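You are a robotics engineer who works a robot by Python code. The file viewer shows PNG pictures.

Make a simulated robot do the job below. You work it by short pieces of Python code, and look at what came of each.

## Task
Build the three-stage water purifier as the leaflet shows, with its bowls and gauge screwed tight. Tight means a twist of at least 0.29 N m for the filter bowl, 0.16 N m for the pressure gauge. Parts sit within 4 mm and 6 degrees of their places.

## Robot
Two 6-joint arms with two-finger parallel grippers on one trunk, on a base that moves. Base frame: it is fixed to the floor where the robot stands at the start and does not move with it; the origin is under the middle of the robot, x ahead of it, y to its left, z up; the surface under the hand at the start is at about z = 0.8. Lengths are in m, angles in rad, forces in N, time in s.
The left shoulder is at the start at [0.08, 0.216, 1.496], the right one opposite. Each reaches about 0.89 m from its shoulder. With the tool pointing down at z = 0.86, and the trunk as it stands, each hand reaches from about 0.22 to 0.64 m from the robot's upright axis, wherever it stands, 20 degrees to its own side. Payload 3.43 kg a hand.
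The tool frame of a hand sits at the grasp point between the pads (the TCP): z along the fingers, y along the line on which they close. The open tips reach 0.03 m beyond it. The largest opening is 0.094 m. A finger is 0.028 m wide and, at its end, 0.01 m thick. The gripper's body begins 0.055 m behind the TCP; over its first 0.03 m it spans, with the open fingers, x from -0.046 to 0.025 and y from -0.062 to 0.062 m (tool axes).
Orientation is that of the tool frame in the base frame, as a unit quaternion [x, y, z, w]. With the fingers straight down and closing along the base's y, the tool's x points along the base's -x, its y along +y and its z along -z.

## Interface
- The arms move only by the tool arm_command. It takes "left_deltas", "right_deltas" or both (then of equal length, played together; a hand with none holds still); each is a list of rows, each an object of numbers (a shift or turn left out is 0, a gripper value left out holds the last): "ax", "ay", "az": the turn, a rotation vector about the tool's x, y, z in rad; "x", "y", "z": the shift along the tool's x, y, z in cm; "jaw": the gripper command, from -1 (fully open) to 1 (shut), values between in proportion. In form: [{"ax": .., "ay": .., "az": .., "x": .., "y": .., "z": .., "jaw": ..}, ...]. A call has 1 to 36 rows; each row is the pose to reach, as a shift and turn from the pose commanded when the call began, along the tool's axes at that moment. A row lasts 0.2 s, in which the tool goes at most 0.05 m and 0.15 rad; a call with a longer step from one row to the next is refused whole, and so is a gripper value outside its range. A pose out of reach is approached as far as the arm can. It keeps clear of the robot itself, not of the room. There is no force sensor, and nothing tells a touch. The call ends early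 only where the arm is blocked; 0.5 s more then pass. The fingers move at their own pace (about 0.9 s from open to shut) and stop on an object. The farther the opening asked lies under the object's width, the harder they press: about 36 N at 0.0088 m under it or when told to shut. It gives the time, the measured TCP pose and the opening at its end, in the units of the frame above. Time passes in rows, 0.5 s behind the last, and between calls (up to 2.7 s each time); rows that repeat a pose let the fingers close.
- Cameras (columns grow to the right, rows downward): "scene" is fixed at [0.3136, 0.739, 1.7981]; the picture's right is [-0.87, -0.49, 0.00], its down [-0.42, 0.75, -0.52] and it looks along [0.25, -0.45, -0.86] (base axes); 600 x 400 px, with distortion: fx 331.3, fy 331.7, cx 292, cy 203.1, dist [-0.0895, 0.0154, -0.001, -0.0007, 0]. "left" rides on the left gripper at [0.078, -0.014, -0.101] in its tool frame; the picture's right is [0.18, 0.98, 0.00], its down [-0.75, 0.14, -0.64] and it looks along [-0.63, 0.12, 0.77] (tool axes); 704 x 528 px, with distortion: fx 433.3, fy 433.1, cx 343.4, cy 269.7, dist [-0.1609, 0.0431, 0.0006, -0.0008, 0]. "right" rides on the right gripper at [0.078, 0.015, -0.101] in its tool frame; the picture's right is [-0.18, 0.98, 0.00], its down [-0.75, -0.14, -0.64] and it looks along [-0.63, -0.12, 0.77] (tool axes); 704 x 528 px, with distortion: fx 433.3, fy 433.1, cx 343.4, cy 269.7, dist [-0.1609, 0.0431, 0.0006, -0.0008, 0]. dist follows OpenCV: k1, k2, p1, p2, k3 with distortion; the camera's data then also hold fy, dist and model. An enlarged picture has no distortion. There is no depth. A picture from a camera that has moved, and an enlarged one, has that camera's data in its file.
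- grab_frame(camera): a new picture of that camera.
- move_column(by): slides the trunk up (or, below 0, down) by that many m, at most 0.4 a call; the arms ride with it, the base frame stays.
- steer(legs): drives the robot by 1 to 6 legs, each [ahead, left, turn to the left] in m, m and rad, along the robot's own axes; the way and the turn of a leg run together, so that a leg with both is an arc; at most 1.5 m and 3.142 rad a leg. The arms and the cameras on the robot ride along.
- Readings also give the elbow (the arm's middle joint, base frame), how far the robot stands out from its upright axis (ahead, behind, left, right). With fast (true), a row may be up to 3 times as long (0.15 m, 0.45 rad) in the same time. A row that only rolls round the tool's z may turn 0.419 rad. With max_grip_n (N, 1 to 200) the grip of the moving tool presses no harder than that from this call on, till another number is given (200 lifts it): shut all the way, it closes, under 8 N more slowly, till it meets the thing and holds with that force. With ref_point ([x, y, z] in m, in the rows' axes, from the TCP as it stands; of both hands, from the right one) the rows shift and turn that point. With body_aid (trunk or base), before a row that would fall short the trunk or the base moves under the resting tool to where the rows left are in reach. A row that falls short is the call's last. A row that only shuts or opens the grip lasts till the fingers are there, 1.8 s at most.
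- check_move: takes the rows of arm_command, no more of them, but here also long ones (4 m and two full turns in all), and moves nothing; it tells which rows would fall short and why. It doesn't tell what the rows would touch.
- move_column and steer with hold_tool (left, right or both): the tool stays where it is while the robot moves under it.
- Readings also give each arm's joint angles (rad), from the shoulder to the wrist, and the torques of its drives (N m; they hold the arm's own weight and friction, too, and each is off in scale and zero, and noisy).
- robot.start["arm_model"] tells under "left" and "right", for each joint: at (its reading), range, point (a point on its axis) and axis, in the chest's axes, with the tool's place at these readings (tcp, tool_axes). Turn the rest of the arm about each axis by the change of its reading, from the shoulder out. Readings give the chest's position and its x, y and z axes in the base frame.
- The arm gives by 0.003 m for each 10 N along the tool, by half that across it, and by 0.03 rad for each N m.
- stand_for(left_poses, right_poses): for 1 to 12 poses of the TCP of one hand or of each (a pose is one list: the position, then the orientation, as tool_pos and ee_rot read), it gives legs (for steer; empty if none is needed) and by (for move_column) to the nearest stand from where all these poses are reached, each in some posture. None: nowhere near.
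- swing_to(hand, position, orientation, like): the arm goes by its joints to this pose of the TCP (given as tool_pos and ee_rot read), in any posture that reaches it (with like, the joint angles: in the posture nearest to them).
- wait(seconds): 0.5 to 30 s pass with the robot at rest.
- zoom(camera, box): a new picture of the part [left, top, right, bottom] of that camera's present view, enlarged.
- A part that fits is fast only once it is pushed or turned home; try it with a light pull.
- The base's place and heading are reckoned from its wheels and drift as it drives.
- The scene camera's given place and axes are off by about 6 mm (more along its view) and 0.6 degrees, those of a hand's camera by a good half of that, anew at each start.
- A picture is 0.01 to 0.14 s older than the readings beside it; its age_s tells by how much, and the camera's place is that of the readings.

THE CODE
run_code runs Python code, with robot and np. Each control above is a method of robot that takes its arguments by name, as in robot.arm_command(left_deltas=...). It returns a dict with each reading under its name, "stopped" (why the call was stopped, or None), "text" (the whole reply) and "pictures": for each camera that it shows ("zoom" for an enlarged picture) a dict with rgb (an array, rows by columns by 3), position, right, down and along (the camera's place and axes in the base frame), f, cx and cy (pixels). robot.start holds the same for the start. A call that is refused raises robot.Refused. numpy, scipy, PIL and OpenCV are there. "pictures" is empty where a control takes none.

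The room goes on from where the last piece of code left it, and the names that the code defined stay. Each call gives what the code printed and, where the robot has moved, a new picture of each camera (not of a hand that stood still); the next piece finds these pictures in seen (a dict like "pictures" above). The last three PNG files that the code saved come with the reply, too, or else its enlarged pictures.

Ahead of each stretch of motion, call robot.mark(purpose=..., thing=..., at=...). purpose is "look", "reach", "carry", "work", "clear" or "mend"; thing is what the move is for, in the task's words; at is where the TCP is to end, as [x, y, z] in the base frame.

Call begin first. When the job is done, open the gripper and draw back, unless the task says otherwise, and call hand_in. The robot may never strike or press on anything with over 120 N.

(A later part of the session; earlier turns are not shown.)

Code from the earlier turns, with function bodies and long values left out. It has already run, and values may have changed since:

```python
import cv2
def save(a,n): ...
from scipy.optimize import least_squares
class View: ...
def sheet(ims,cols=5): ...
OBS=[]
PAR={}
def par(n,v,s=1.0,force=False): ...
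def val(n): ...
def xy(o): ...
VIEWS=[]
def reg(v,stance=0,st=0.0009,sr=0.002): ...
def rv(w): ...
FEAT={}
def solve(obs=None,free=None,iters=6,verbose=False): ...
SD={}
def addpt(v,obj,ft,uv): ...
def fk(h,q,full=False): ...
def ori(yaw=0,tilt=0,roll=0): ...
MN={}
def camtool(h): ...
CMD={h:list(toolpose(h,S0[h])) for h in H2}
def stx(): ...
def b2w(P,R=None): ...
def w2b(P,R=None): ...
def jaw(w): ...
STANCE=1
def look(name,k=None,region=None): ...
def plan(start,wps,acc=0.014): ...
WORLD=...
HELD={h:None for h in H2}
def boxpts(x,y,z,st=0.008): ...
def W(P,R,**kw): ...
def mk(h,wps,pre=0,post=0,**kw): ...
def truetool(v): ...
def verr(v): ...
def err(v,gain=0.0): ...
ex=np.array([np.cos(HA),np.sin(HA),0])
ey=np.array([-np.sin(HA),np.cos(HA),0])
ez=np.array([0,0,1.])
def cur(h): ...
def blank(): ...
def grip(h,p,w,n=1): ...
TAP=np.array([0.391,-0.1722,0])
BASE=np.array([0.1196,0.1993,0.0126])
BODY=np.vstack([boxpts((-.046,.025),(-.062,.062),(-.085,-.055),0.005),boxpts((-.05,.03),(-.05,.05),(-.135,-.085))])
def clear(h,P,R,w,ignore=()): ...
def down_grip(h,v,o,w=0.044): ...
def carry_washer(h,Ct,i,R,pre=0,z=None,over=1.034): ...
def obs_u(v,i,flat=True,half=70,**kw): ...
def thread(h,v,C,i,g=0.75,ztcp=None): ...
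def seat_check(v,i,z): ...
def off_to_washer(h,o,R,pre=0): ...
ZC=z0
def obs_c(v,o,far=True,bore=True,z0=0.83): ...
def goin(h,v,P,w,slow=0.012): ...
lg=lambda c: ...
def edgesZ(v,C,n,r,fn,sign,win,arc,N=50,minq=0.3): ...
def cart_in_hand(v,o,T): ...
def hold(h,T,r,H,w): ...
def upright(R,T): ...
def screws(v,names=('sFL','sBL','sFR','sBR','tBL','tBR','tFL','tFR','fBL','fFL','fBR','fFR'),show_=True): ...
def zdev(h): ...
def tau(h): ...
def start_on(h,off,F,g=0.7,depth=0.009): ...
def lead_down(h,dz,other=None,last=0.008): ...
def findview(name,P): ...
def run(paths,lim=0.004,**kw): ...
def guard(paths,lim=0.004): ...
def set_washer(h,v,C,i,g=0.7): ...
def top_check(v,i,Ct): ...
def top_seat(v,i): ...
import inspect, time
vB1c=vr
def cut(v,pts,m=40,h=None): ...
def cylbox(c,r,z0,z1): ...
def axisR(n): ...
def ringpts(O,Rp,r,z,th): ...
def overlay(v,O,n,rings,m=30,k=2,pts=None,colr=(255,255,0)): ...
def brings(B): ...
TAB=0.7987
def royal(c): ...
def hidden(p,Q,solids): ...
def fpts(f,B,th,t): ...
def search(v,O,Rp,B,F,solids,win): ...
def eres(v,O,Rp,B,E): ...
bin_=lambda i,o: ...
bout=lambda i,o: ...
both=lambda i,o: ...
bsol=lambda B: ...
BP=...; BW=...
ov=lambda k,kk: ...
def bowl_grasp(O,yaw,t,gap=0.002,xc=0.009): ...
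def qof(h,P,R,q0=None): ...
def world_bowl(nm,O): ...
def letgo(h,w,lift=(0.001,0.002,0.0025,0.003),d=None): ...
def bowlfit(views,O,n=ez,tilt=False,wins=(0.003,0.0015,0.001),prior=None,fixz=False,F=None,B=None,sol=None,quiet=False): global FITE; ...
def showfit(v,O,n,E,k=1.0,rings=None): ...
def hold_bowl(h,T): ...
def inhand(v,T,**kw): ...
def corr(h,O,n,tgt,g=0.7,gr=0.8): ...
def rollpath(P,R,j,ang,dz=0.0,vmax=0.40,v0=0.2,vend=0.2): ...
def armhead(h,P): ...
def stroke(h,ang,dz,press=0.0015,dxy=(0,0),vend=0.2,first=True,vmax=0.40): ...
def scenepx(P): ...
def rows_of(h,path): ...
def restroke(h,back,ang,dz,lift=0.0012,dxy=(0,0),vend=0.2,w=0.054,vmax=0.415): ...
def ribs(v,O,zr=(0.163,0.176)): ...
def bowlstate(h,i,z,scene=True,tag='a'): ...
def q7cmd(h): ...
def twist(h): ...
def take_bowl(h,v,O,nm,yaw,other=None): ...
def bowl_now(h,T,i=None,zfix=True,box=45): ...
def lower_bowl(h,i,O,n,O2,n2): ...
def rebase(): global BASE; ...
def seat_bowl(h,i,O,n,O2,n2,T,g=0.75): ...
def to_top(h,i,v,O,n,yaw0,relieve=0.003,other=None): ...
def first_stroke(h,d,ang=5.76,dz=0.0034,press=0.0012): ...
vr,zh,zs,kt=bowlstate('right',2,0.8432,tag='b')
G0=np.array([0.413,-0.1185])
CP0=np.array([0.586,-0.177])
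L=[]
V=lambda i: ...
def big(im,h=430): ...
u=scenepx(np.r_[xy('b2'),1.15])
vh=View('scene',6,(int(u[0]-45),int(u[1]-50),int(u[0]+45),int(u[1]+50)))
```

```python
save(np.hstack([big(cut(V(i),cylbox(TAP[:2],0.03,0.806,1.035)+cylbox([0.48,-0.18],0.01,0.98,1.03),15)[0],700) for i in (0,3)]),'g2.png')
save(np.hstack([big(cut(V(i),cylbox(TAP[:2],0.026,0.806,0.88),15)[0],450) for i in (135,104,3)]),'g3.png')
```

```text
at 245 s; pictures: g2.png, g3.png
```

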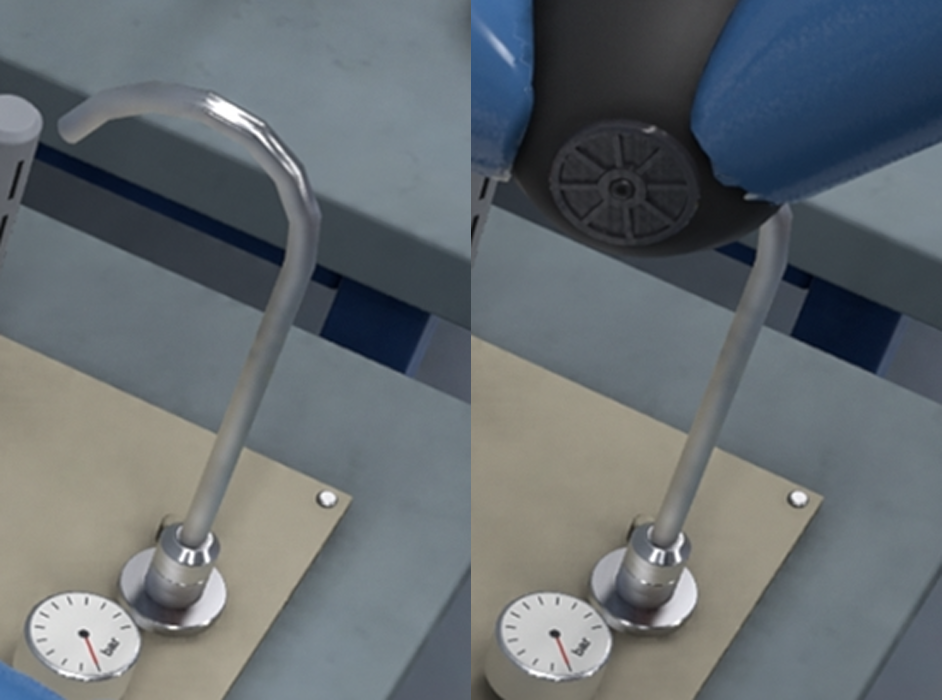

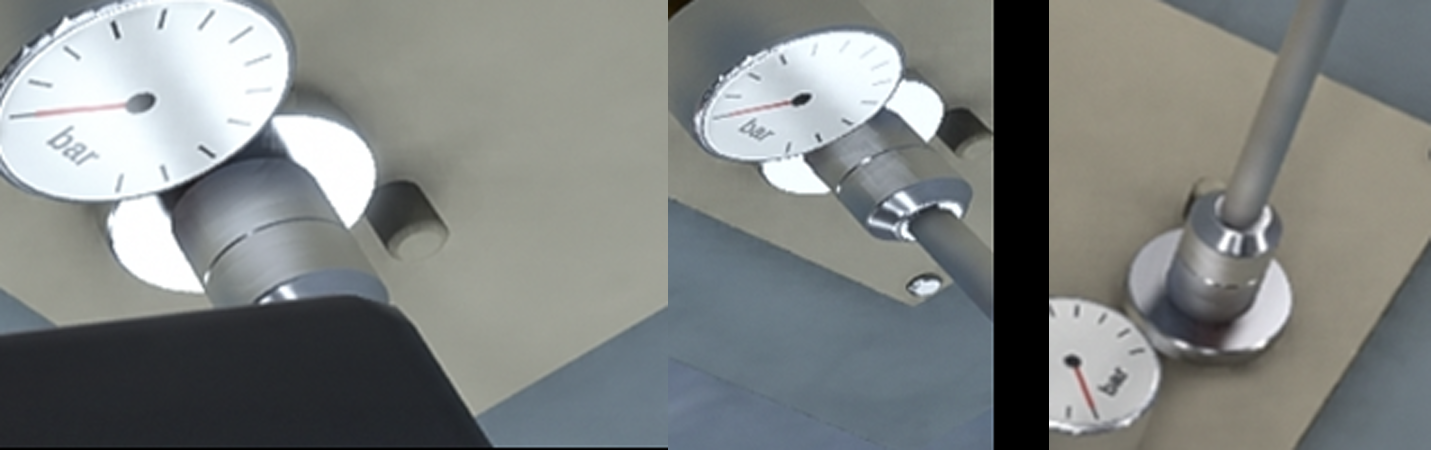

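```python
import itertools
def wire(v,P,R,parts,k=1.5):
    im=cv2.resize(v.im.astype(np.uint8),None,fx=k,fy=k,interpolation=cv2.INTER_CUBIC)
    def line(X,c):
        u=((v.proj(P+np.array(X)*1e-3@R.T)+0.5)*k-0.5)*16;cv2.polylines(im,[u.round().astype(np.int32)],False,c,1,cv2.LINE_AA,4)
    for kind,a,c in parts:
        if kind=='box':
            C=list(itertools.product(*a))
            for p,q in itertools.combinations(C,2):
                if sum(x!=y for x,y in zip(p,q))==1: line([p,q],c)
        elif kind=='ring':
            t=np.linspace(0,2*np.pi,60);line(np.c_[a[0]*np.cos(t),a[0]*np.sin(t),np.full(60,a[1])],c)
        elif kind=='ball':
            Cw=P+R@[0,0,a[1]*1e-3];u=v.proj(Cw[None])[0];rr=a[0]*1e-3/np.linalg.norm(Cw-v.p)*v.f;cv2.circle(im,tuple((u*k).round().astype(int)),int(rr*k),c,1,cv2.LINE_AA)
    return im
Y,G_,Rd=(255,255,0),(0,255,0),(255,0,0)
HP=[('box',((-20,20),(-50,50),(-98,-66)),Y),('box',((-25,25),(-50,50),(-66,-55)),G_),('box',((-46,-20),(-20,20),(-100,-65)),Rd),('ring',(36,-100),G_),('ring',(36,-120),G_),('ball',(45,-205),Y),('box',((-14,14),(20,30),(12,30)),Rd),('box',((-14,14),(-20,-30),(12,30)),Rd)]
P,R=truetool(vr);P=P+[0.0030,-0.0007,0]
save(wire(vh,P,R,HP),'h1.png')
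sc=[v for v in VIEWS if v.name=='scene' and int(v.id[1:])>100];print([(v.id,v.im.shape) for v in sc],vB1c.id)
v1=[v for v in sc if int(v.id[1:])==int(vB1c.id[1:])+1][0];P,R=truetool(vB1c)
save(wire(v1,P,R,HP)[:750,330:1000],'h2.png')
```

```text
[('v101', (849, 737, 3)), ('v103', (544, 611, 3)), ('v105', (544, 611, 3)), ('v107', (544, 611, 3)), ('v109', (544, 611, 3)), ('v111', (544, 611, 3)), ('v113', (544, 611, 3)), ('v115', (544, 611, 3)), ('v118', (645, 619, 3)), ('v120', (646, 620, 3)), ('v123', (646, 620, 3)), ('v126', (642, 613, 3)), ('v128', (642, 613, 3)), ('v130', (545, 613, 3)), ('v131', (576, 614, 3)), ('v134', (545, 613, 3)), ('v137', (545, 613, 3)), ('v139', (545, 613, 3)), ('v140', (612, 624, 3))] v92
Traceback (most recent call last):
  File "code133", line 22, in <module>
    v1=[v for v in sc if int(v.id[1:])==int(vB1c.id[1:])+1][0];P,R=truetool(vB1c)
       ~~~~~~~~~~~~~~~~~~~~~~~~~~~~~~~~~~~~~~~~~~~~~~~~~~~~^^^
IndexError: list index out of range
at 245 s; pictures: h1.png
```

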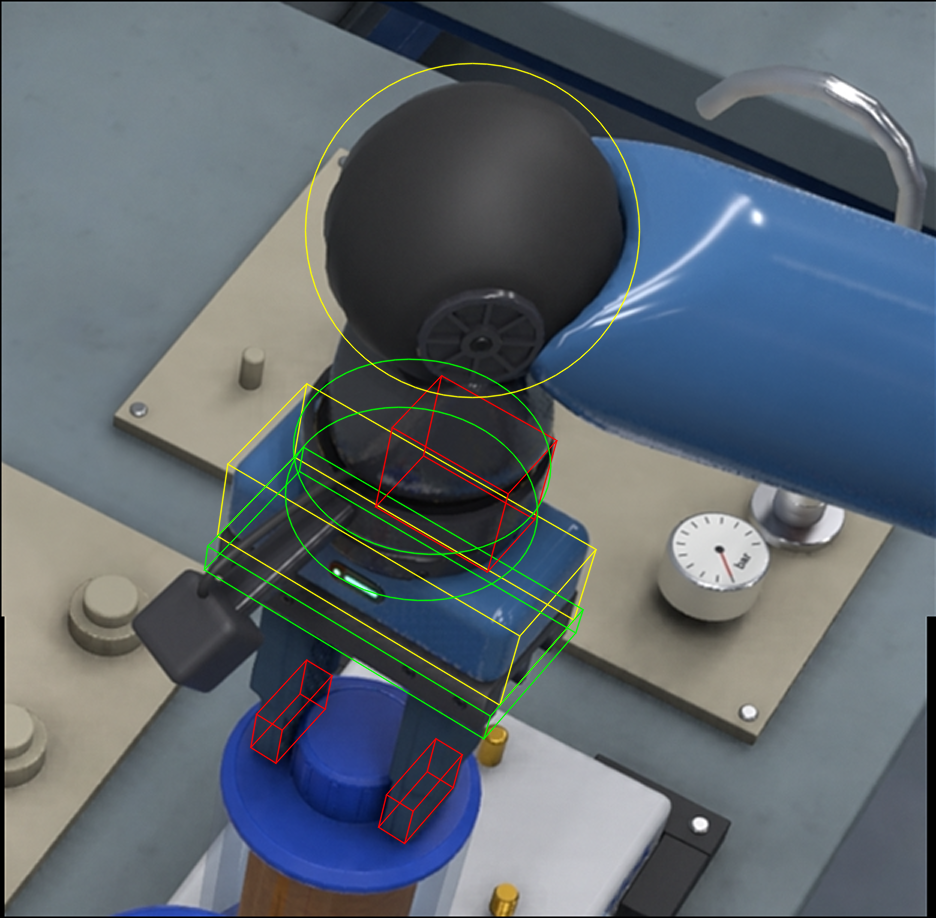

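```python
HP=[('box',((-24,24),(-48,48),(-98,-55)),Y),('box',((-46,-24),(-17,17),(-98,-68)),Rd),('ring',(35,-100),G_),('ring',(35,-120),G_),('ball',(41,-205),Y),('box',((-14,14),(20,30),(12,30)),Rd),('box',((-14,14),(-20,-30),(12,30)),Rd)]
P,R=truetool(V(92));a=wire(V(93),P,R,HP,k=2)[:900,450:1300]
P,R=truetool(V(100));b=wire(V(101),P+[0,-0.002,0],R,HP,k=2)[:900,550:1450]
print(V(93).name,V(100).name);save(np.hstack([a,b]),'h2.png')
```

```text
scene right
at 245 s; pictures: h2.png
```

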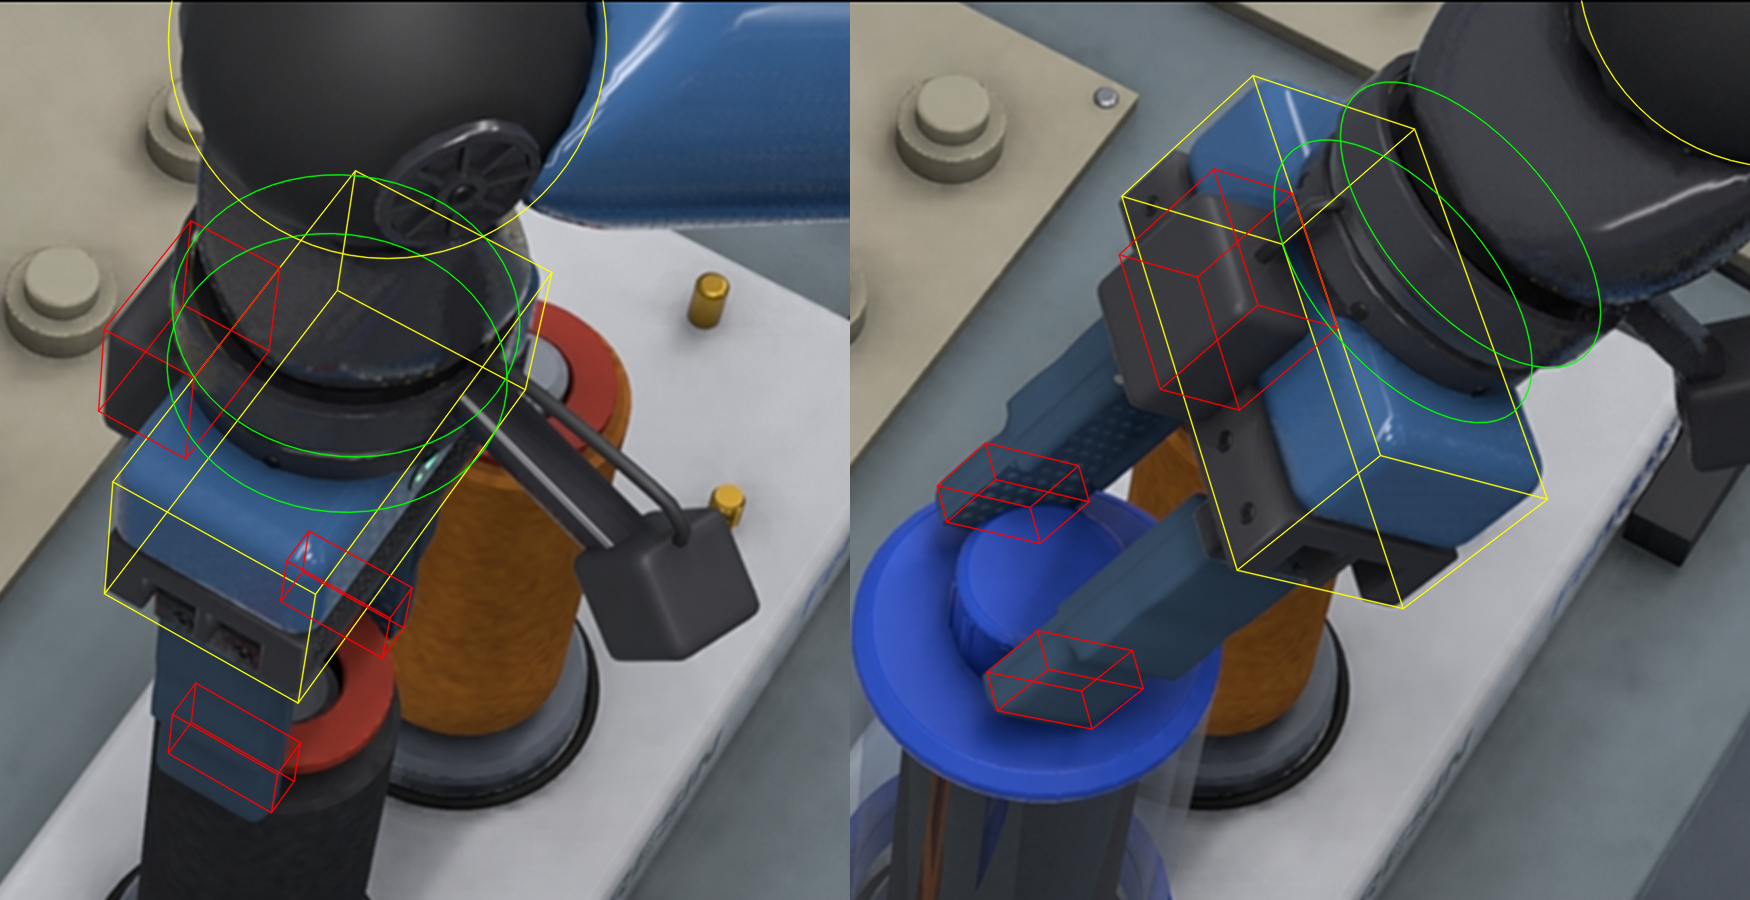

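```python
print({k[:-2]:np.round(xy(k[:-2]),4).tolist() for k in PAR if k.endswith('.x') and k[0] in 'sft' and len(k)==5},val('scr.z'),val('fix.z'),val('brd.z'))
# corner of the hand's rail in its own camera
pc,Rc=camtool('right')
def rawdir(uv,h='right'):
    p=cv2.undistortPoints(np.array([[uv]],float),np.array([[433.3,0,343.4],[0,433.1,269.7],[0,0,1]]),np.array([-0.1609,0.0431,0.0006,-0.0008,0]))[0,0];return camtool(h)[1]@np.r_[p,1]
for uv in ((598,318),(59,379),(330,354)):
    d=rawdir(uv);print(uv,(pc+d*(-0.055-pc[2])/d[2])*1e3)
SP0={'spT':(0.499,0.073),'spG':(0.421,0.086),'spC':(0.454,0.021)}
for nm,c in SP0.items():
    L=[]
    for v in VIEWS:
        H_,W_=v.im.shape[:2];X=np.r_[c,0.846];uv=v.proj(X[None])[0]
        if (X-v.p)@v.R[:,2]>0.02 and 20<uv[0]<W_-20 and 20<uv[1]<H_-20:
            cc=v.im[int(uv[1])-2:int(uv[1])+3,int(uv[0])-2:int(uv[0])+3].reshape(-1,3).mean(0)
            if cc[0]>1.6*cc[2]+10:d=v.p-X;L.append((v.id,v.name[0],round(float(np.linalg.norm(d)/v.f*1e3),2),int(np.degrees(np.arctan2(d[2],np.hypot(*d[:2])))),int(np.degrees(np.arctan2(d[1],d[0])))))
    print(nm,sorted(L,key=lambda l:l[2])[:22])
```

```text
{'sFL': [0.63, 0.4585], 'sBL': [0.7932, 0.4443], 'tBR': [0.6499, -0.2802], 'tFR': [0.3565, -0.2549], 'tBL': [0.6658, -0.0966], 'fBL': [0.5731, 0.4626], 'fFL': [0.4116, 0.4765], 'sBR': [0.7507, -0.038], 'sFR': [0.5878, -0.0236], 'tFL': [0.3725, -0.0716], 'fBR': [0.5308, -0.0177], 'fFR': [0.3697, -0.0037]} 0.8071460838920503 0.8150659562050822 0.807388682670174
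(598, 318) [ 23.2915  47.3865 -55.    ]
(59, 379) [ 23.6559 -46.7581 -55.    ]
(330, 354) [ 23.2996   4.7802 -55.    ]
spT [('v19', 'r', 0.23, 63, 89), ('v135', 'r', 0.25, 63, 76), ('v65', 'l', 0.29, 39, 135), ('v67', 'l', 0.29, 39, 135), ('v70', 'l', 0.29, 39, 135), ('v51', 'r', 0.3, 50, 131), ('v53', 'r', 0.3, 50, 131), ('v25', 'r', 0.35, 51, -107), ('v86', 'r', 0.36, 58, 130), ('v87', 'r', 0.36, 58, 130), ('v48', 'r', 0.37, 58, 130), ('v84', 'r', 0.37, 59, 130), ('v133', 'r', 0.38, 63, 76), ('v54', 'l', 0.41, 50, 115), ('v92', 'r', 0.43, 47, 112), ('v94', 'r', 0.43, 46, 112), ('v104', 'r', 0.44, 50, 78), ('v110', 'r', 0.46, 46, 84), ('v112', 'r', 0.46, 47, 83), ('v0', 's', 0.59, 54, 105), ('v3', 's', 0.59, 54, 105), ('v64', 's', 0.59, 54, 105)]
spG [('v20', 'r', 0.2, 50, 104), ('v21', 'r', 0.2, 47, 103), ('v22', 'r', 0.2, 46, 103), ('v41', 'r', 0.21, 59, 94), ('v42', 'r', 0.21, 59, 94), ('v38', 'r', 0.23, 61, 93), ('v40', 'r', 0.23, 61, 94), ('v35', 'r', 0.26, 47, 92), ('v51', 'r', 0.26, 59, 105), ('v53', 'r', 0.26, 59, 105), ('v132', 'r', 0.26, 62, 35), ('v34', 'r', 0.27, 49, 91), ('v33', 'r', 0.28, 49, 91), ('v24', 'r', 0.29, 62, 103), ('v86', 'r', 0.33, 66, 104), ('v48', 'r', 0.34, 67, 104), ('v84', 'r', 0.34, 67, 104), ('v87', 'r', 0.34, 66, 104), ('v94', 'r', 0.4, 50, 95), ('v92', 'r', 0.41, 50, 95), ('v104', 'r', 0.45, 48, 60), ('v0', 's', 0.58, 55, 98)]
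spC [('v20', 'r', 0.27, 36, 109), ('v135', 'r', 0.28, 54, 67), ('v33', 'r', 0.31, 42, 97), ('v34', 'r', 0.31, 42, 97), ('v51', 'r', 0.31, 46, 109), ('v53', 'r', 0.31, 46, 109), ('v65', 'l', 0.31, 37, 116), ('v67', 'l', 0.31, 37, 116), ('v70', 'l', 0.31, 37, 116), ('v24', 'r', 0.33, 49, 108), ('v48', 'r', 0.38, 55, 109), ('v84', 'r', 0.38, 55, 109), ('v86', 'r', 0.38, 54, 109), ('v87', 'r', 0.38, 54, 109), ('v92', 'r', 0.46, 43, 100), ('v104', 'r', 0.49, 44, 71), ('v112', 'r', 0.5, 41, 76), ('v3', 's', 0.6, 52, 100), ('v64', 's', 0.6, 52, 100), ('v80', 's', 0.6, 52, 100), ('v93', 's', 0.6, 52, 100), ('v96', 's', 0.6, 52, 100)]
at 245 s; pictures: none, as the robot has not moved
```

```python
def blobedge(v,X,rad,fn,up=3,frac=0.5,lo=20,hi=90):
    uv=v.proj(np.asarray(X)[None])[0];m=int(rad/np.linalg.norm(X-v.p)*v.f);a=np.maximum(uv-m,0).astype(int);b=(uv+m).astype(int)
    c=v.im[a[1]:b[1],a[0]:b[0]].astype(np.float32);g=cv2.resize(fn(c).astype(np.float32),None,fx=up,fy=up,interpolation=cv2.INTER_CUBIC)
    bg=np.percentile(g,lo);fg=np.median(g[g>bg+0.5*(np.percentile(g,99.5)-bg)]);mk_=(g>bg+frac*(fg-bg)).astype(np.uint8)
    cs,_=cv2.findContours(mk_,cv2.RETR_EXTERNAL,cv2.CHAIN_APPROX_NONE)
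    if not cs: return None
    cn=max(cs,key=cv2.contourArea)[:,0].astype(float)
    if cn.min()<=0 or cn[:,0].max()>=g.shape[1]-1 or cn[:,1].max()>=g.shape[0]-1: return None
    ar=cv2.contourArea(cn.astype(np.float32))/cv2.contourArea(cv2.convexHull(cn.astype(np.float32)))
    return (cn+0.5)/up-0.5+a,ar
ysat=lambda c:(c[...,0]+c[...,1]-2*c[...,2])/(c.sum(-1)+60)
for nm,z in (('spT',0.852),('spG',0.848),('spC',0.852)):
    par(nm+'.zt',z,0.01);par(nm+'.r',0.0045,0.005);FEAT[nm+'out']=('cyl',('h.z',nm+'.zt',nm+'.r'))
use={'spT':(19,135,65,51,25,86,133,54,92,104,132,3,96),'spG':(20,21,41,38,35,51,132,24,86,92,104,96,140),'spC':(20,135,33,51,65,24,48,86,92,104,132,96,140)}
tiles=[];NEW=[]
for nm,c in SP0.items():
    for i in use[nm]:
        v=V(i);r=blobedge(v,np.r_[c,0.845],0.016,ysat)
        if r is None or r[1]<0.955: print(nm,i,'skip',None if r is None else r[1]);continue
        NEW.append(dict(v=v,obj=nm,feat=nm+'out',uv=r[0],c=np.array(c),z=0.845))
        im,a=cut(v,cylbox(c,0.008,0.836,0.855),5);im=cv2.resize(im.astype(np.uint8),(150,int(150*im.shape[0]/im.shape[1])));k=150/cut(v,cylbox(c,0.008,0.836,0.855),5)[0].shape[1]
        for p in r[0][::12]: cv2.circle(im,tuple(((p-a+0.5)*k).astype(int)),1,(255,0,0),-1)
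        tiles.append(im[:200])
save(sheet(tiles,12),'s1.png')
OBS.extend(NEW)
# landmarks in the pictures of the new stand
tiles=[];LM=[]
for v in (V(132),V(135)):
    for nm in ('fFR','fBR','tFL','tFR','sFR','tBL'):
        X=np.r_[xy(nm),val('fix.z' if nm[0]=='f' else 'scr.z')];uv=v.proj(X[None])[0];H_,W_=v.im.shape[:2]
        if 15<uv[0]<W_-15 and 15<uv[1]<H_-15:
            a=np.maximum(uv-40,0).astype(int);im=cv2.resize(v.im[a[1]:a[1]+80,a[0]:a[0]+80].astype(np.uint8),None,fx=3,fy=3,interpolation=cv2.INTER_CUBIC);cv2.drawMarker(im,tuple(((uv-a+0.5)*3).astype(int)),(255,0,0),0,10);tiles.append(im);print(v.id,nm,a,uv)
save(sheet(tiles,8),'s2.png')
```

```text
spT 25 skip None
spT 54 skip None
spT 92 skip None
spT 104 skip None
spT 132 skip 0.9280584860262817
spT 96 skip None
spG 104 skip None
spC 20 skip None
spC 92 skip None
spC 104 skip None
v132 fFR [420 645] [460.1428 685.0323]
v132 tFL [648 629] [688.1203 669.2972]
v135 fFR [ 46 718] [ 86.0492 758.9892]
v135 fBR [510 307] [550.6348 347.9376]
v135 tFL [202 781] [242.8368 821.7631]
v135 sFR [720 100] [760.3768 140.275 ]
at 245 s; pictures: s1.png, s2.png
```

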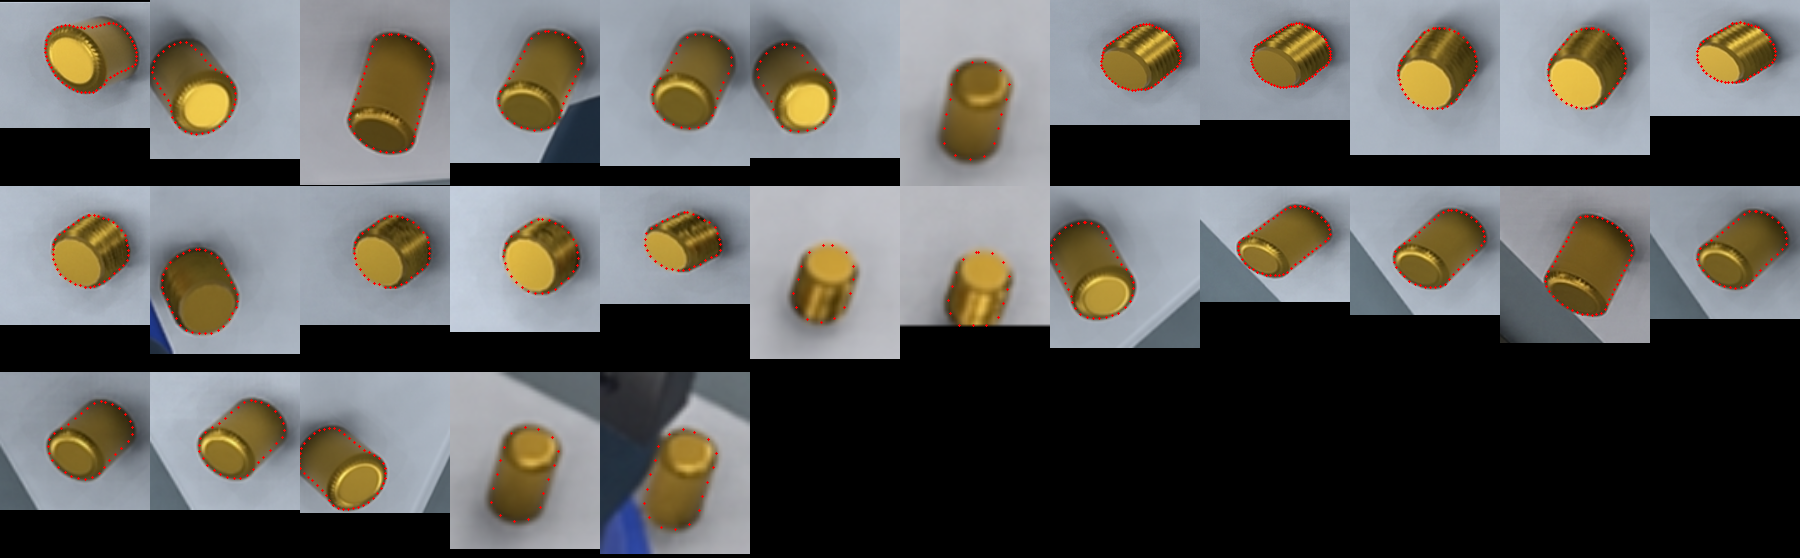

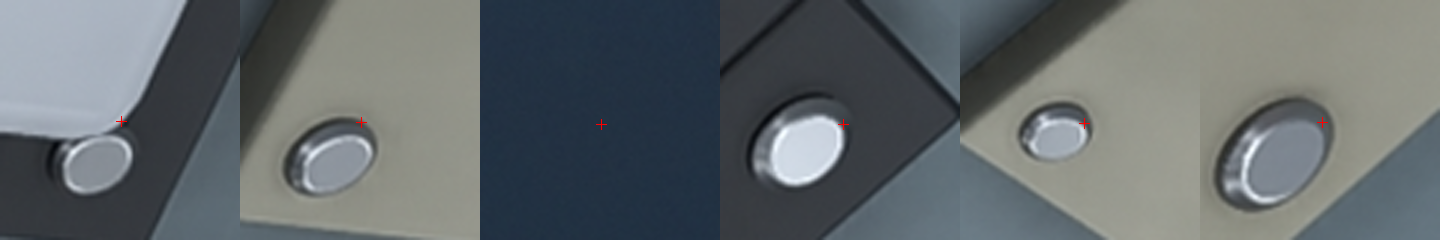

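```python
OBS[:]=[o for o in OBS if not (o['obj']=='spT' and o['v'].id=='v19') and not (o['obj']=='spG' and o['v'].id=='v140')]
addpt(V(132),'fFR','fix',(451.8,699.2));addpt(V(132),'tFL','scr',(679.2,682.5));addpt(V(135),'fBR','fix',(537.5,355.5));addpt(V(135),'tFL','scr',(233.8,825.8));addpt(V(135),'sFR','scr',(747.5,152.8))
t=time.time();solve(iters=4);print(time.time()-t,stx())
for nm in SP0: 
    d=xy(nm)-xy('b2');print(nm,xy(nm),'top %.4f r %.4f'%(val(nm+'.zt'),val(nm+'.r')),'from b2 (ex,ey)',d@ex[:2],d@ey[:2],np.linalg.norm(d),'sd',SD[nm+'.x'],SD[nm+'.y'])
print(val('h.z'),xy('b0'),xy('b1'),xy('b2'))
# gauge dial: white disc
tiles=[]
for i in (132,135,104,3,140):
    v=V(i);X=np.r_[G0,0.839];im,a=cut(v,cylbox(G0,0.024,0.806,0.845),10)
    tiles.append(big(overlay(v,np.r_[G0,0],ez,[(0.021,0.839),(0.021,0.819),(0.01,0.807),(0.001,0.839)],k=3,m=12),380));print(i,a)
save(sheet(tiles,3),'g1.png')
```

```text
solved 615 rms mm 0.137 bad [('v2', 'sFL', 'tool', 0.46), ('v24', 'w4', 'wout', 0.41), ('v36', 't2', 'tflat', 0.35), ('v78', 'fBL', 'fix', 0.81), ('v140', 'spC', 'spCout', 0.79)]
4.111603021621704 [np.float64(0.0004202978166595331), np.float64(-0.003479425064510665), np.float64(-0.001754970422580538)]
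spT [0.4982 0.0762] top 0.8544 r 0.0044 from b2 (ex,ey) 0.03978832307640576 -0.09504486631580612 0.10303706743799486 sd 0.0005053520680808558 0.00046759720440930056
spG [0.4209 0.0878] top 0.8495 r 0.0046 from b2 (ex,ey) -0.038156509957041056 -0.09008578429611451 0.09783336743845551 sd 0.000492422972083169 0.0004771910925601704
spC [0.4536 0.0249] top 0.8543 r 0.0045 from b2 (ex,ey) -0.000257464809854153 -0.15001817765269193 0.15001839858618327 sd 0.00052587685206987 0.0004848768089660567
0.8391324446392524 [0.4856 0.3936] [0.4762 0.284 ] [0.4666 0.1743]
132 [807 448]
135 [339 732]
104 [1438  584]
3 [1371  569]
140 [416 319]
at 245 s; pictures: g1.png
```

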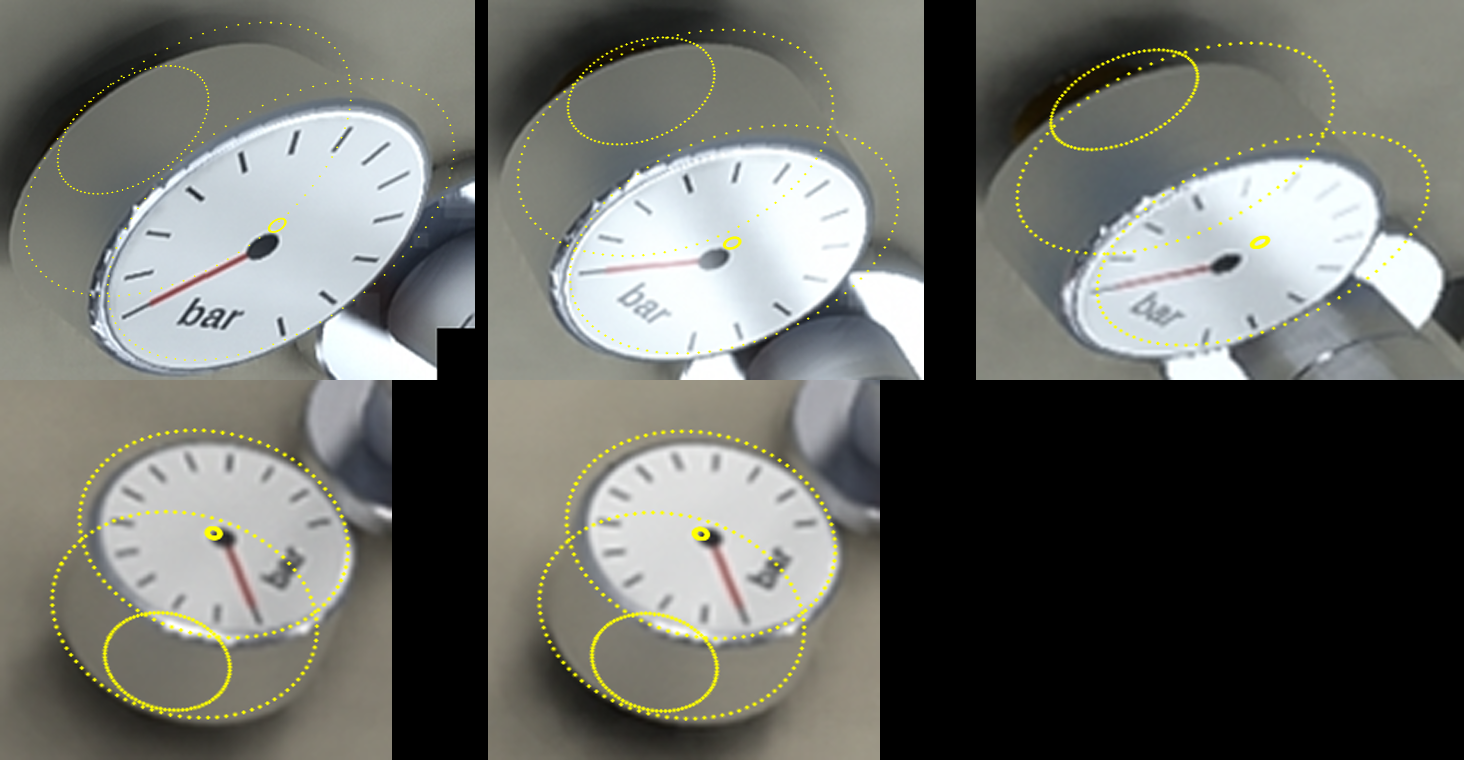

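```python
def hub(v,X,rad=0.005):
    uv=v.proj(np.asarray(X)[None])[0];m=int(rad/np.linalg.norm(X-v.p)*v.f)+2;a=(uv-m).astype(int);c=v.im[a[1]:a[1]+2*m+1,a[0]:a[0]+2*m+1].astype(np.float32)
    g=cv2.GaussianBlur(c.max(-1),(0,0),max(1,m/8));th=g.min()+0.45*(np.median(g)-g.min());n_,lab=cv2.connectedComponents((g<th).astype(np.uint8));k=lab.flat[g.argmin()]
    w=np.clip(th-g,0,None)*(lab==k);yy,xx=np.mgrid[:g.shape[0],:g.shape[1]];return a+np.array([(w*xx).sum(),(w*yy).sum()])/w.sum()
def triang(vs_,uvs,ws=None):
    A=np.zeros((3,3));b=np.zeros(3);Ds=[]
    for v,u in zip(vs_,uvs):
        d=(v.dirs(np.array([u]))@v.R.T)[0];d/=np.linalg.norm(d);M=np.eye(3)-np.outer(d,d);A+=M;b+=M@v.p;Ds.append(M)
    X=np.linalg.solve(A,b);return X,[round(float(np.linalg.norm(M@(X-v.p))*1e3),2) for M,v in zip(Ds,vs_)]
gv=[V(i) for i in (132,135,3,140,64)]
Xh,rs=triang(gv,[hub(v,np.r_[0.411,-0.119,0.839]) for v in gv]);print(Xh,rs)
BRD=0.8062
GP=dict(R=0.0205,z0=0.0115,z1=0.032,Rd=0.019,zt=0.0332,Rn=0.0105)
GF=[dict(n_='dial',k='ring',g=lambda B:(B['Rd'],B['zt']),arc=(180,110),fn='lum',s=1,n=40),
    dict(n_='bot',k='ring',g=lambda B:(B['R'],B['z0']),arc=(0,55),fn='lum',s=1,n=24,min=0.5)]
gsol=lambda B:[(0,B['R'],B['z0'],B['z1'])]
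Og=np.r_[Xh[:2],Xh[2]-0.0335]
keys=['R','z0','Rd'];offs=np.zeros((len(gv),3))
for win in (0.0015,0.001,0.0007):
    Es=[search(v,Og+offs[k],np.eye(3),GP,GF,gsol,win) for k,v in enumerate(gv)]
    def f(x):
        B=dict(GP);B.update(zip(keys,x));of=x[3:].reshape(-1,3);return np.concatenate([eres(v,Og+of[k],np.eye(3),B,Es[k]) for k,v in enumerate(gv)]+[of.ravel()/0.0002])
    s=least_squares(f,np.r_[[GP[k] for k in keys],offs.ravel()],loss='soft_l1',x_scale=0.001);GP.update(zip(keys,s.x));offs=s.x[3:].reshape(-1,3)
print(GP,Og,np.round(offs*1e3,1))
grings=lambda B:[(B['R'],B['z0']),(B['R'],B['z1']),(B['Rd'],B['zt']),(B['Rn'],0)]
save(sheet([big(overlay(v,Og+offs[k],ez,grings(GP),k=4,m=12,pts=np.vstack([e['uv'] for e in Es[k]])),420) for k,v in enumerate(gv[:3])]+[big(overlay(V(104),Og,ez,grings(GP),k=4,m=20),420)],2),'g1.png')
```

```text
[ 0.4118 -0.1132  0.8431] [0.91, 0.91, 1.47, 1.45, 4.22]
{'R': np.float64(0.0206673480369523), 'z0': np.float64(0.01347233443349885), 'z1': 0.032, 'Rd': np.float64(0.019544295662996442), 'zt': 0.0332, 'Rn': 0.0105} [ 0.4118 -0.1132  0.8096] [[-0.  -0.6  0.3]
 [-0.2 -0.3  0.3]
 [-1.4 -0.8  0.4]
 [-1.2 -0.9  0.3]
 [ 0.   0.   0. ]]
at 245 s; pictures: g1.png
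```

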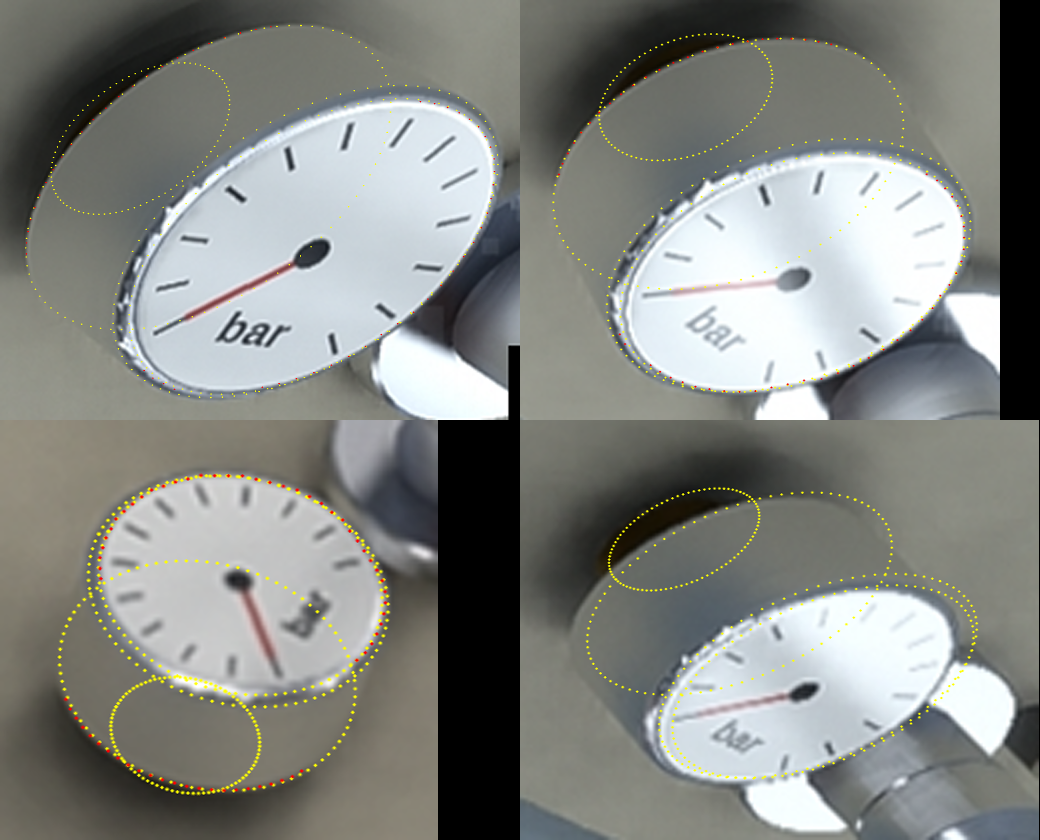

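```python
gv=[V(i) for i in (132,135,3,140)]
Xh,rs=triang(gv,[hub(v,np.r_[0.411,-0.116,0.841]) for v in gv]);print(Xh,rs)
G0=Xh[:2].copy();WORLD['gauge']=(G0[0],G0[1],0.0207,0.8,Xh[2])
for nm in SP0: WORLD[nm]=(*xy(nm),0.0046,0.8,val(nm+'.zt'))
def ringp(r,z0,z1): return np.array([[r*np.cos(t),r*np.sin(t),z] for t in np.linspace(0,2*np.pi,48,endpoint=False) for z in np.arange(z0,z1+1e-6,0.006)])
BODY=np.vstack([boxpts((-.0237,.0237),(-.0474,.0474),(-.099,-.055),0.004),boxpts((-.046,-.0237),(-.018,.018),(-.1,-.064),0.004),ringp(0.0355,-0.17,-0.1),np.array([[0.041*np.cos(a)*np.cos(t),0.041*np.cos(a)*np.sin(t),-0.205+0.041*np.sin(a)] for a in np.linspace(-1.2,1.2,11) for t in np.linspace(0,6.28,32)])])
def handpts(h,w):
    F=[boxpts((-.014,.014),(s*w/2,s*(w/2+.010)),(0.012,.03),0.004) for s in(-1,1)]+[boxpts((-.016,.016),(s*w/2,s*(w/2+.016)),(-.062,0.012),0.005) for s in(-1,1)]
    cam=MN[h][0]+boxpts((-.018,.018),(-.018,.018),(-.035,.002),0.005)@MN[h][1].T;c=MN[h][0]+MN[h][1]@[0,0,-0.018];b=np.array([0.03,0.0,-0.108])
    arm=np.vstack([b+(c-b)*t+boxpts((-.004,.004),(-.008,.008),(-.012,.008),0.008) for t in np.linspace(0,1,9)])
    return dict(finger=np.vstack(F),body=BODY,cam=np.vstack([cam,arm]))
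zG=Xh[2]+0.030-0.019
for hd in (-100,-60,20,30,40,45,50,60): print(hd,[clear('right',np.r_[G0,z],ori(hd),0.062,ignore=('gauge','table','boardR','board')) for z in (zG,zG+0.028)])
for hd in range(-80,215,15): print(hd,clear('right',np.r_[xy('spG'),0.893],ori(hd),0.054,ignore=('spG','housing')))
```

```text
[ 0.4111 -0.116   0.8416] [0.14, 0.19, 0.12, 0.07]
-100 [[(26.7, 'tapfoot'), (6.8, 'tap'), (78.8, 'tap')], [(29.0, 'tapfoot'), (6.8, 'tap'), (78.8, 'tap')]]
-60 [[(1.7, 'tapfoot'), (9.0, 'tap'), (68.7, 'tap')], [(6.9, 'tapfoot'), (9.0, 'tap'), (68.7, 'tap')]]
20 [[(1.1, 'tapfoot'), (8.5, 'tap'), (32.1, 'tap')], [(6.6, 'tapfoot'), (8.5, 'tap'), (32.1, 'tap')]]
30 [[(8.6, 'tapfoot'), (15.8, 'tap'), (26.7, 'tap')], [(12.0, 'tapfoot'), (15.8, 'tap'), (26.7, 'tap')]]
40 [[(14.5, 'tapfoot'), (17.3, 'arch4'), (20.2, 'tap')], [(17.4, 'tapfoot'), (17.3, 'arch4'), (20.2, 'tap')]]
45 [[(17.3, 'tapfoot'), (17.3, 'arch3'), (16.3, 'tap')], [(20.1, 'tapfoot'), (17.3, 'arch3'), (16.3, 'tap')]]
50 [[(20.3, 'tapfoot'), (17.2, 'arch4'), (12.1, 'tap')], [(22.9, 'tapfoot'), (17.2, 'arch4'), (12.3, 'tap')]]
60 [[(26.3, 'tapfoot'), (17.3, 'arch3'), (3.1, 'tap')], [(28.6, 'tapfoot'), (17.3, 'arch3'), (3.3, 'tap')]]
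-80 [(21.0, 'bowl2'), (12.4, 'bowl2'), (-15.5, 'bowl2')]
-65 [(12.9, 'bowl2'), (4.2, 'bowl2'), (5.4, 'bowl2')]
-50 [(9.5, 'bowl2'), (2.7, 'bowl2'), (22.9, 'bowl2')]
-35 [(11.6, 'bowl2'), (7.2, 'bowl2'), (40.3, 'bowl2')]
-20 [(11.4, 'bowl2'), (7.0, 'bowl2'), (54.7, 'bowl2')]
-5 [(9.5, 'bowl2'), (2.5, 'bowl2'), (61.6, 'bowl2')]
10 [(13.3, 'bowl2'), (4.5, 'bowl2'), (67.9, 'bowl2')]
25 [(21.5, 'bowl2'), (9.5, 'bowl2'), (73.3, 'bowl2')]
40 [(29.0, 'spC'), (5.9, 'bowl2'), (77.6, 'bowl2')]
55 [(28.7, 'spC'), (8.6, 'bowl2'), (80.6, 'bowl2')]
70 [(33.8, 'spC'), (8.4, 'bowl2'), (80.5, 'bowl2')]
85 [(30.9, 'collar2'), (5.9, 'bowl2'), (77.4, 'bowl2')]
100 [(21.0, 'bowl2'), (9.9, 'bowl2'), (73.1, 'bowl2')]
115 [(12.9, 'bowl2'), (4.2, 'bowl2'), (67.6, 'bowl2')]
130 [(9.5, 'bowl2'), (2.7, 'bowl2'), (61.3, 'bowl2')]
145 [(11.6, 'bowl2'), (7.2, 'bowl2'), (54.3, 'bowl2')]
160 [(11.4, 'bowl2'), (7.0, 'bowl2'), (47.2, 'bowl2')]
175 [(9.5, 'bowl2'), (2.5, 'bowl2'), (39.7, 'bowl2')]
190 [(13.3, 'bowl2'), (4.5, 'bowl2'), (29.0, 'bowl2')]
205 [(21.5, 'bowl2'), (13.0, 'bowl2'), (11.8, 'bowl2')]
at 245 s; pictures: none, as the robot has not moved
```

```python
def armpts(h,q):
    _,_,pts,_=fk(h,q,True);Rz=rv([0,0,BASE[2]]);pts=pts@Rz.T+[BASE[0],BASE[1],ZC];u=(pts[5]-pts[3])/np.linalg.norm(pts[5]-pts[3])
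    return np.array([b2w(p) for p in np.vstack([np.linspace(pts[1],pts[3],6),np.linspace(pts[3],pts[5]-0.05*u,10)])])
vl=look('left');err(vl)
OL,nL=bowlfit([vl],np.r_[BW['L'],TAB],wins=(0.006,0.003,0.0015,0.001));print(OL[:2]-BW['L'])
Pg,RLg=bowl_grasp(OL,28,35);Pc,Qc=cur('left');e=truetool(vl)[0]-Pc
for k in ('bowl','knob','collar'): WORLD.pop(k+'L',None)
pl=grip('left',mk('left',[W(Pg-e-0.022*RLg[:,2],RLg,v=0.02,blend=0.008),W(Pg-e,RLg,v=0.008)],pre=8),0.030,n=4)
P,R=CMD['right'];j=jaw(0.062);HELD['right']=None
pr=[(P,R,j)]*3+rollpath(P,R,j,-np.radians(152),-0.002,v0=0.25,vend=0.3,vmax=0.415)
Pw,Rw=b2w(*pr[-1][:2]);u=np.array([np.cos(np.radians(-125)),np.sin(np.radians(-125)),0]);RG=ori(40)
PGh=np.r_[G0,Xh[2]+0.039]
pr+=plan(pr[-1],[W(Pw+0.045*u+0.004*ez,ori(50),blend=0.02),W([0.425,0.055,1.02],ori(46),blend=0.04),W(PGh+[0.002,0.05,0.004],RG,blend=0.035),W(PGh,RG,v=0.015)])
run({'left':pl,'right':pr},dry=True)
```

```text
true-cmd mm [ 0.1 -1.  -1.4] mrad [-1.5  0.7 -1.8]
 fit O [0.4555 0.649  0.7991] axis [0. 0. 1.] sd [0.08 0.06 0.09 0.   0.  ] rms 0.95 [{'ct': 23, 'ib': 6, 'ln': 38, 'lf': 24, 'kb': 24, 'kt': 22, 'kf': 19}]
[0.0003 0.0004]
  left 18 rows; joint margin (0.488, 3, 0) near: {}
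  right 25 rows; joint margin (0.026, 5, 13) near: {'finger-bowl2': (np.float64(1.7), 0), 'finger-knob2': (np.float64(9.0), 6), 'finger-gauge': (np.float64(10.7), 22)}
check_move: every row is in reach
at 245 s; pictures: scene, 1445_zoom.png, 1446_zoom.png, 1447_zoom.png
```

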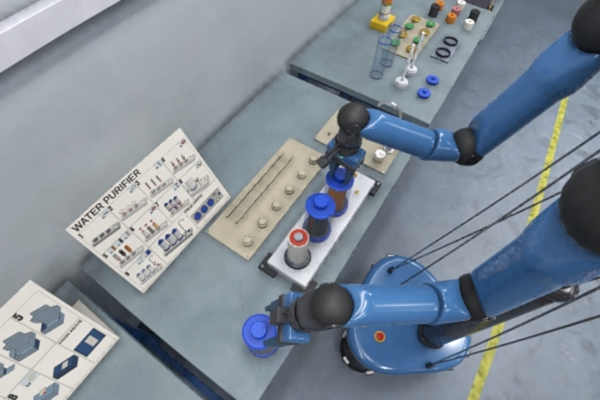

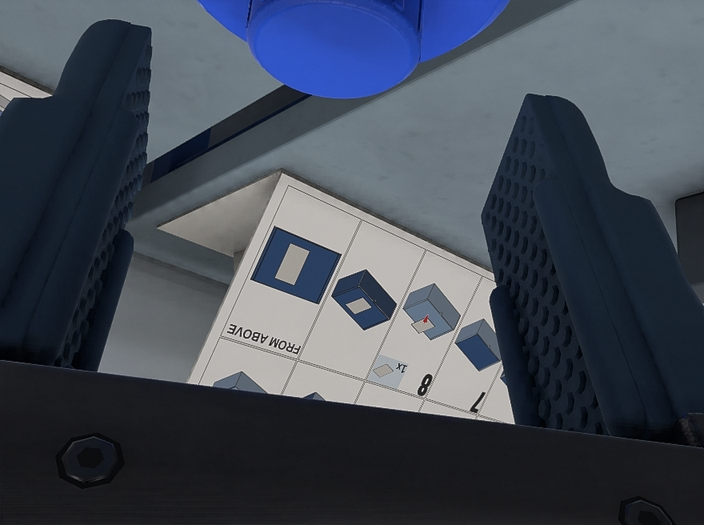

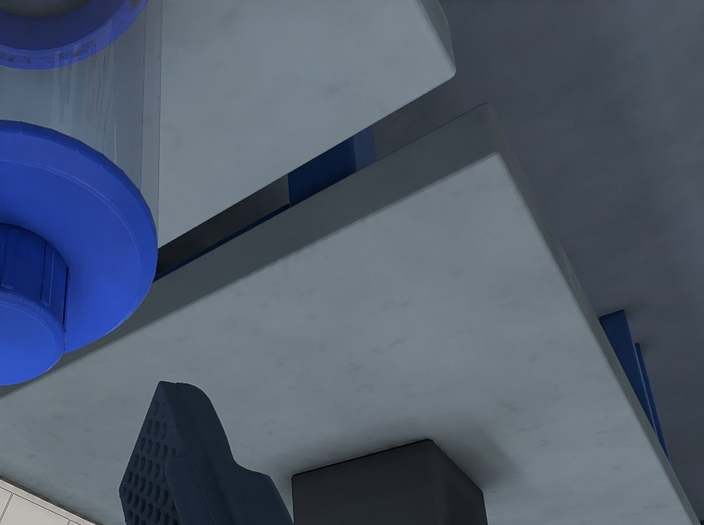

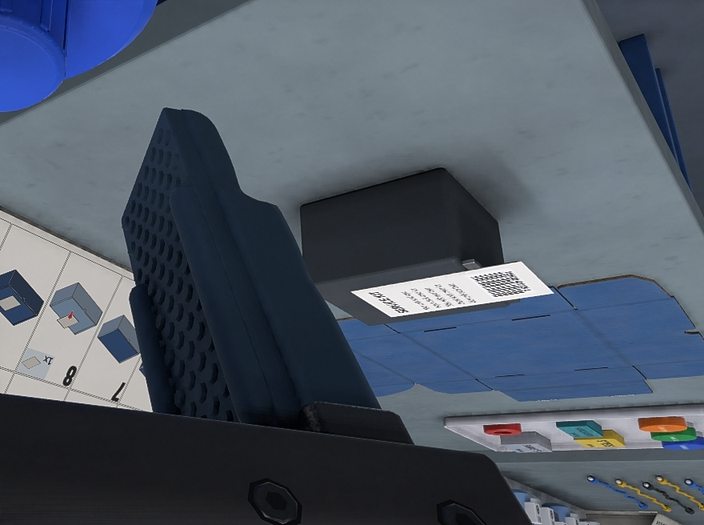

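```python
robot.mark(purpose='reach',thing='last filter bowl with the left hand (right hand lets go and moves over the gauge)',at=w2b(Pg).tolist())
run({'left':pl,'right':pr},lim=0.003,max_grip_n=200)
vl=look('left',2,(0,0,704,330));err(vl)
O,n=bowlfit([vl],OL,tilt=0.02);P,R=truetool(vl);TB=(R.T@(O-P),R.T@n);kt=TB[0]+TB[1]*BP['zk'];print('in tool',TB,'knob top in tool',kt)
hold_bowl('left',TB);a=showfit(vl,O,n,FITE[0])
vG=look('right');err(vG)
save(a,'a.png');save(vG.im,'b.png')
```

```text
left 25 rows; joint margin (0.488, 3, 0) near: {}
  right 25 rows; joint margin (0.026, 5, 13) near: {'finger-bowl2': (np.float64(1.7), 0), 'finger-knob2': (np.float64(9.0), 6), 'finger-gauge': (np.float64(10.7), 22)}
t 250.9 stopped None chest [0.007  0.1973 1.5065]
  left cam-pose [0.447  0.6471 0.9947] -cmd mm [ 1.4 -1.6 -0.2] mrad [ 0.2 -5.1 -2.4] | read-cam [-2.3  2.  -2.6] [-0.6  0.3  0.6] w 0.0388
     q [ 0.59  -0.12   0.     1.869  0.075 -1.138 -0.124] tau [ 0.66  7.56  0.29  6.73 -0.02  0.61 -0.09]
  right cam-pose [ 0.4081 -0.1128  0.8827] -cmd mm [-3.2 -0.1  2.1] mrad [3.4 2.  0.5] | read-cam [-0.1 -0.4 -0.2] [1.6 2.  0. ] w 0.0615
     q [ 0.312 -0.051  0.     1.564  0.002 -1.518 -1.   ] tau [ 0.38  8.78 -0.73  8.41  0.04  0.12 -0.08]
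  true-cmd mm [ 1.4 -1.6 -0.2] mrad [ 0.2 -5.1 -2.4]
 fit O [0.4565 0.6487 0.8002] axis [ 0.0021 -0.0021  1.    ] sd [0.14 0.14 0.05 0.86 0.79] rms 1.06 [{'ct': 10, 'ln': 36, 'lf': 12, 'kb': 13, 'kt': 11, 'kf': 20}]
in tool (array([0.1044, 0.0009, 0.1644]), array([-0.578 , -0.0051, -0.816 ])) knob top in tool [-0.0006 -0.0001  0.0163]
  true-cmd mm [-3.2 -0.1  2.1] mrad [3.4 2.  0.5]
at 251 s; pictures: scene, right, left, a.png, b.png
```

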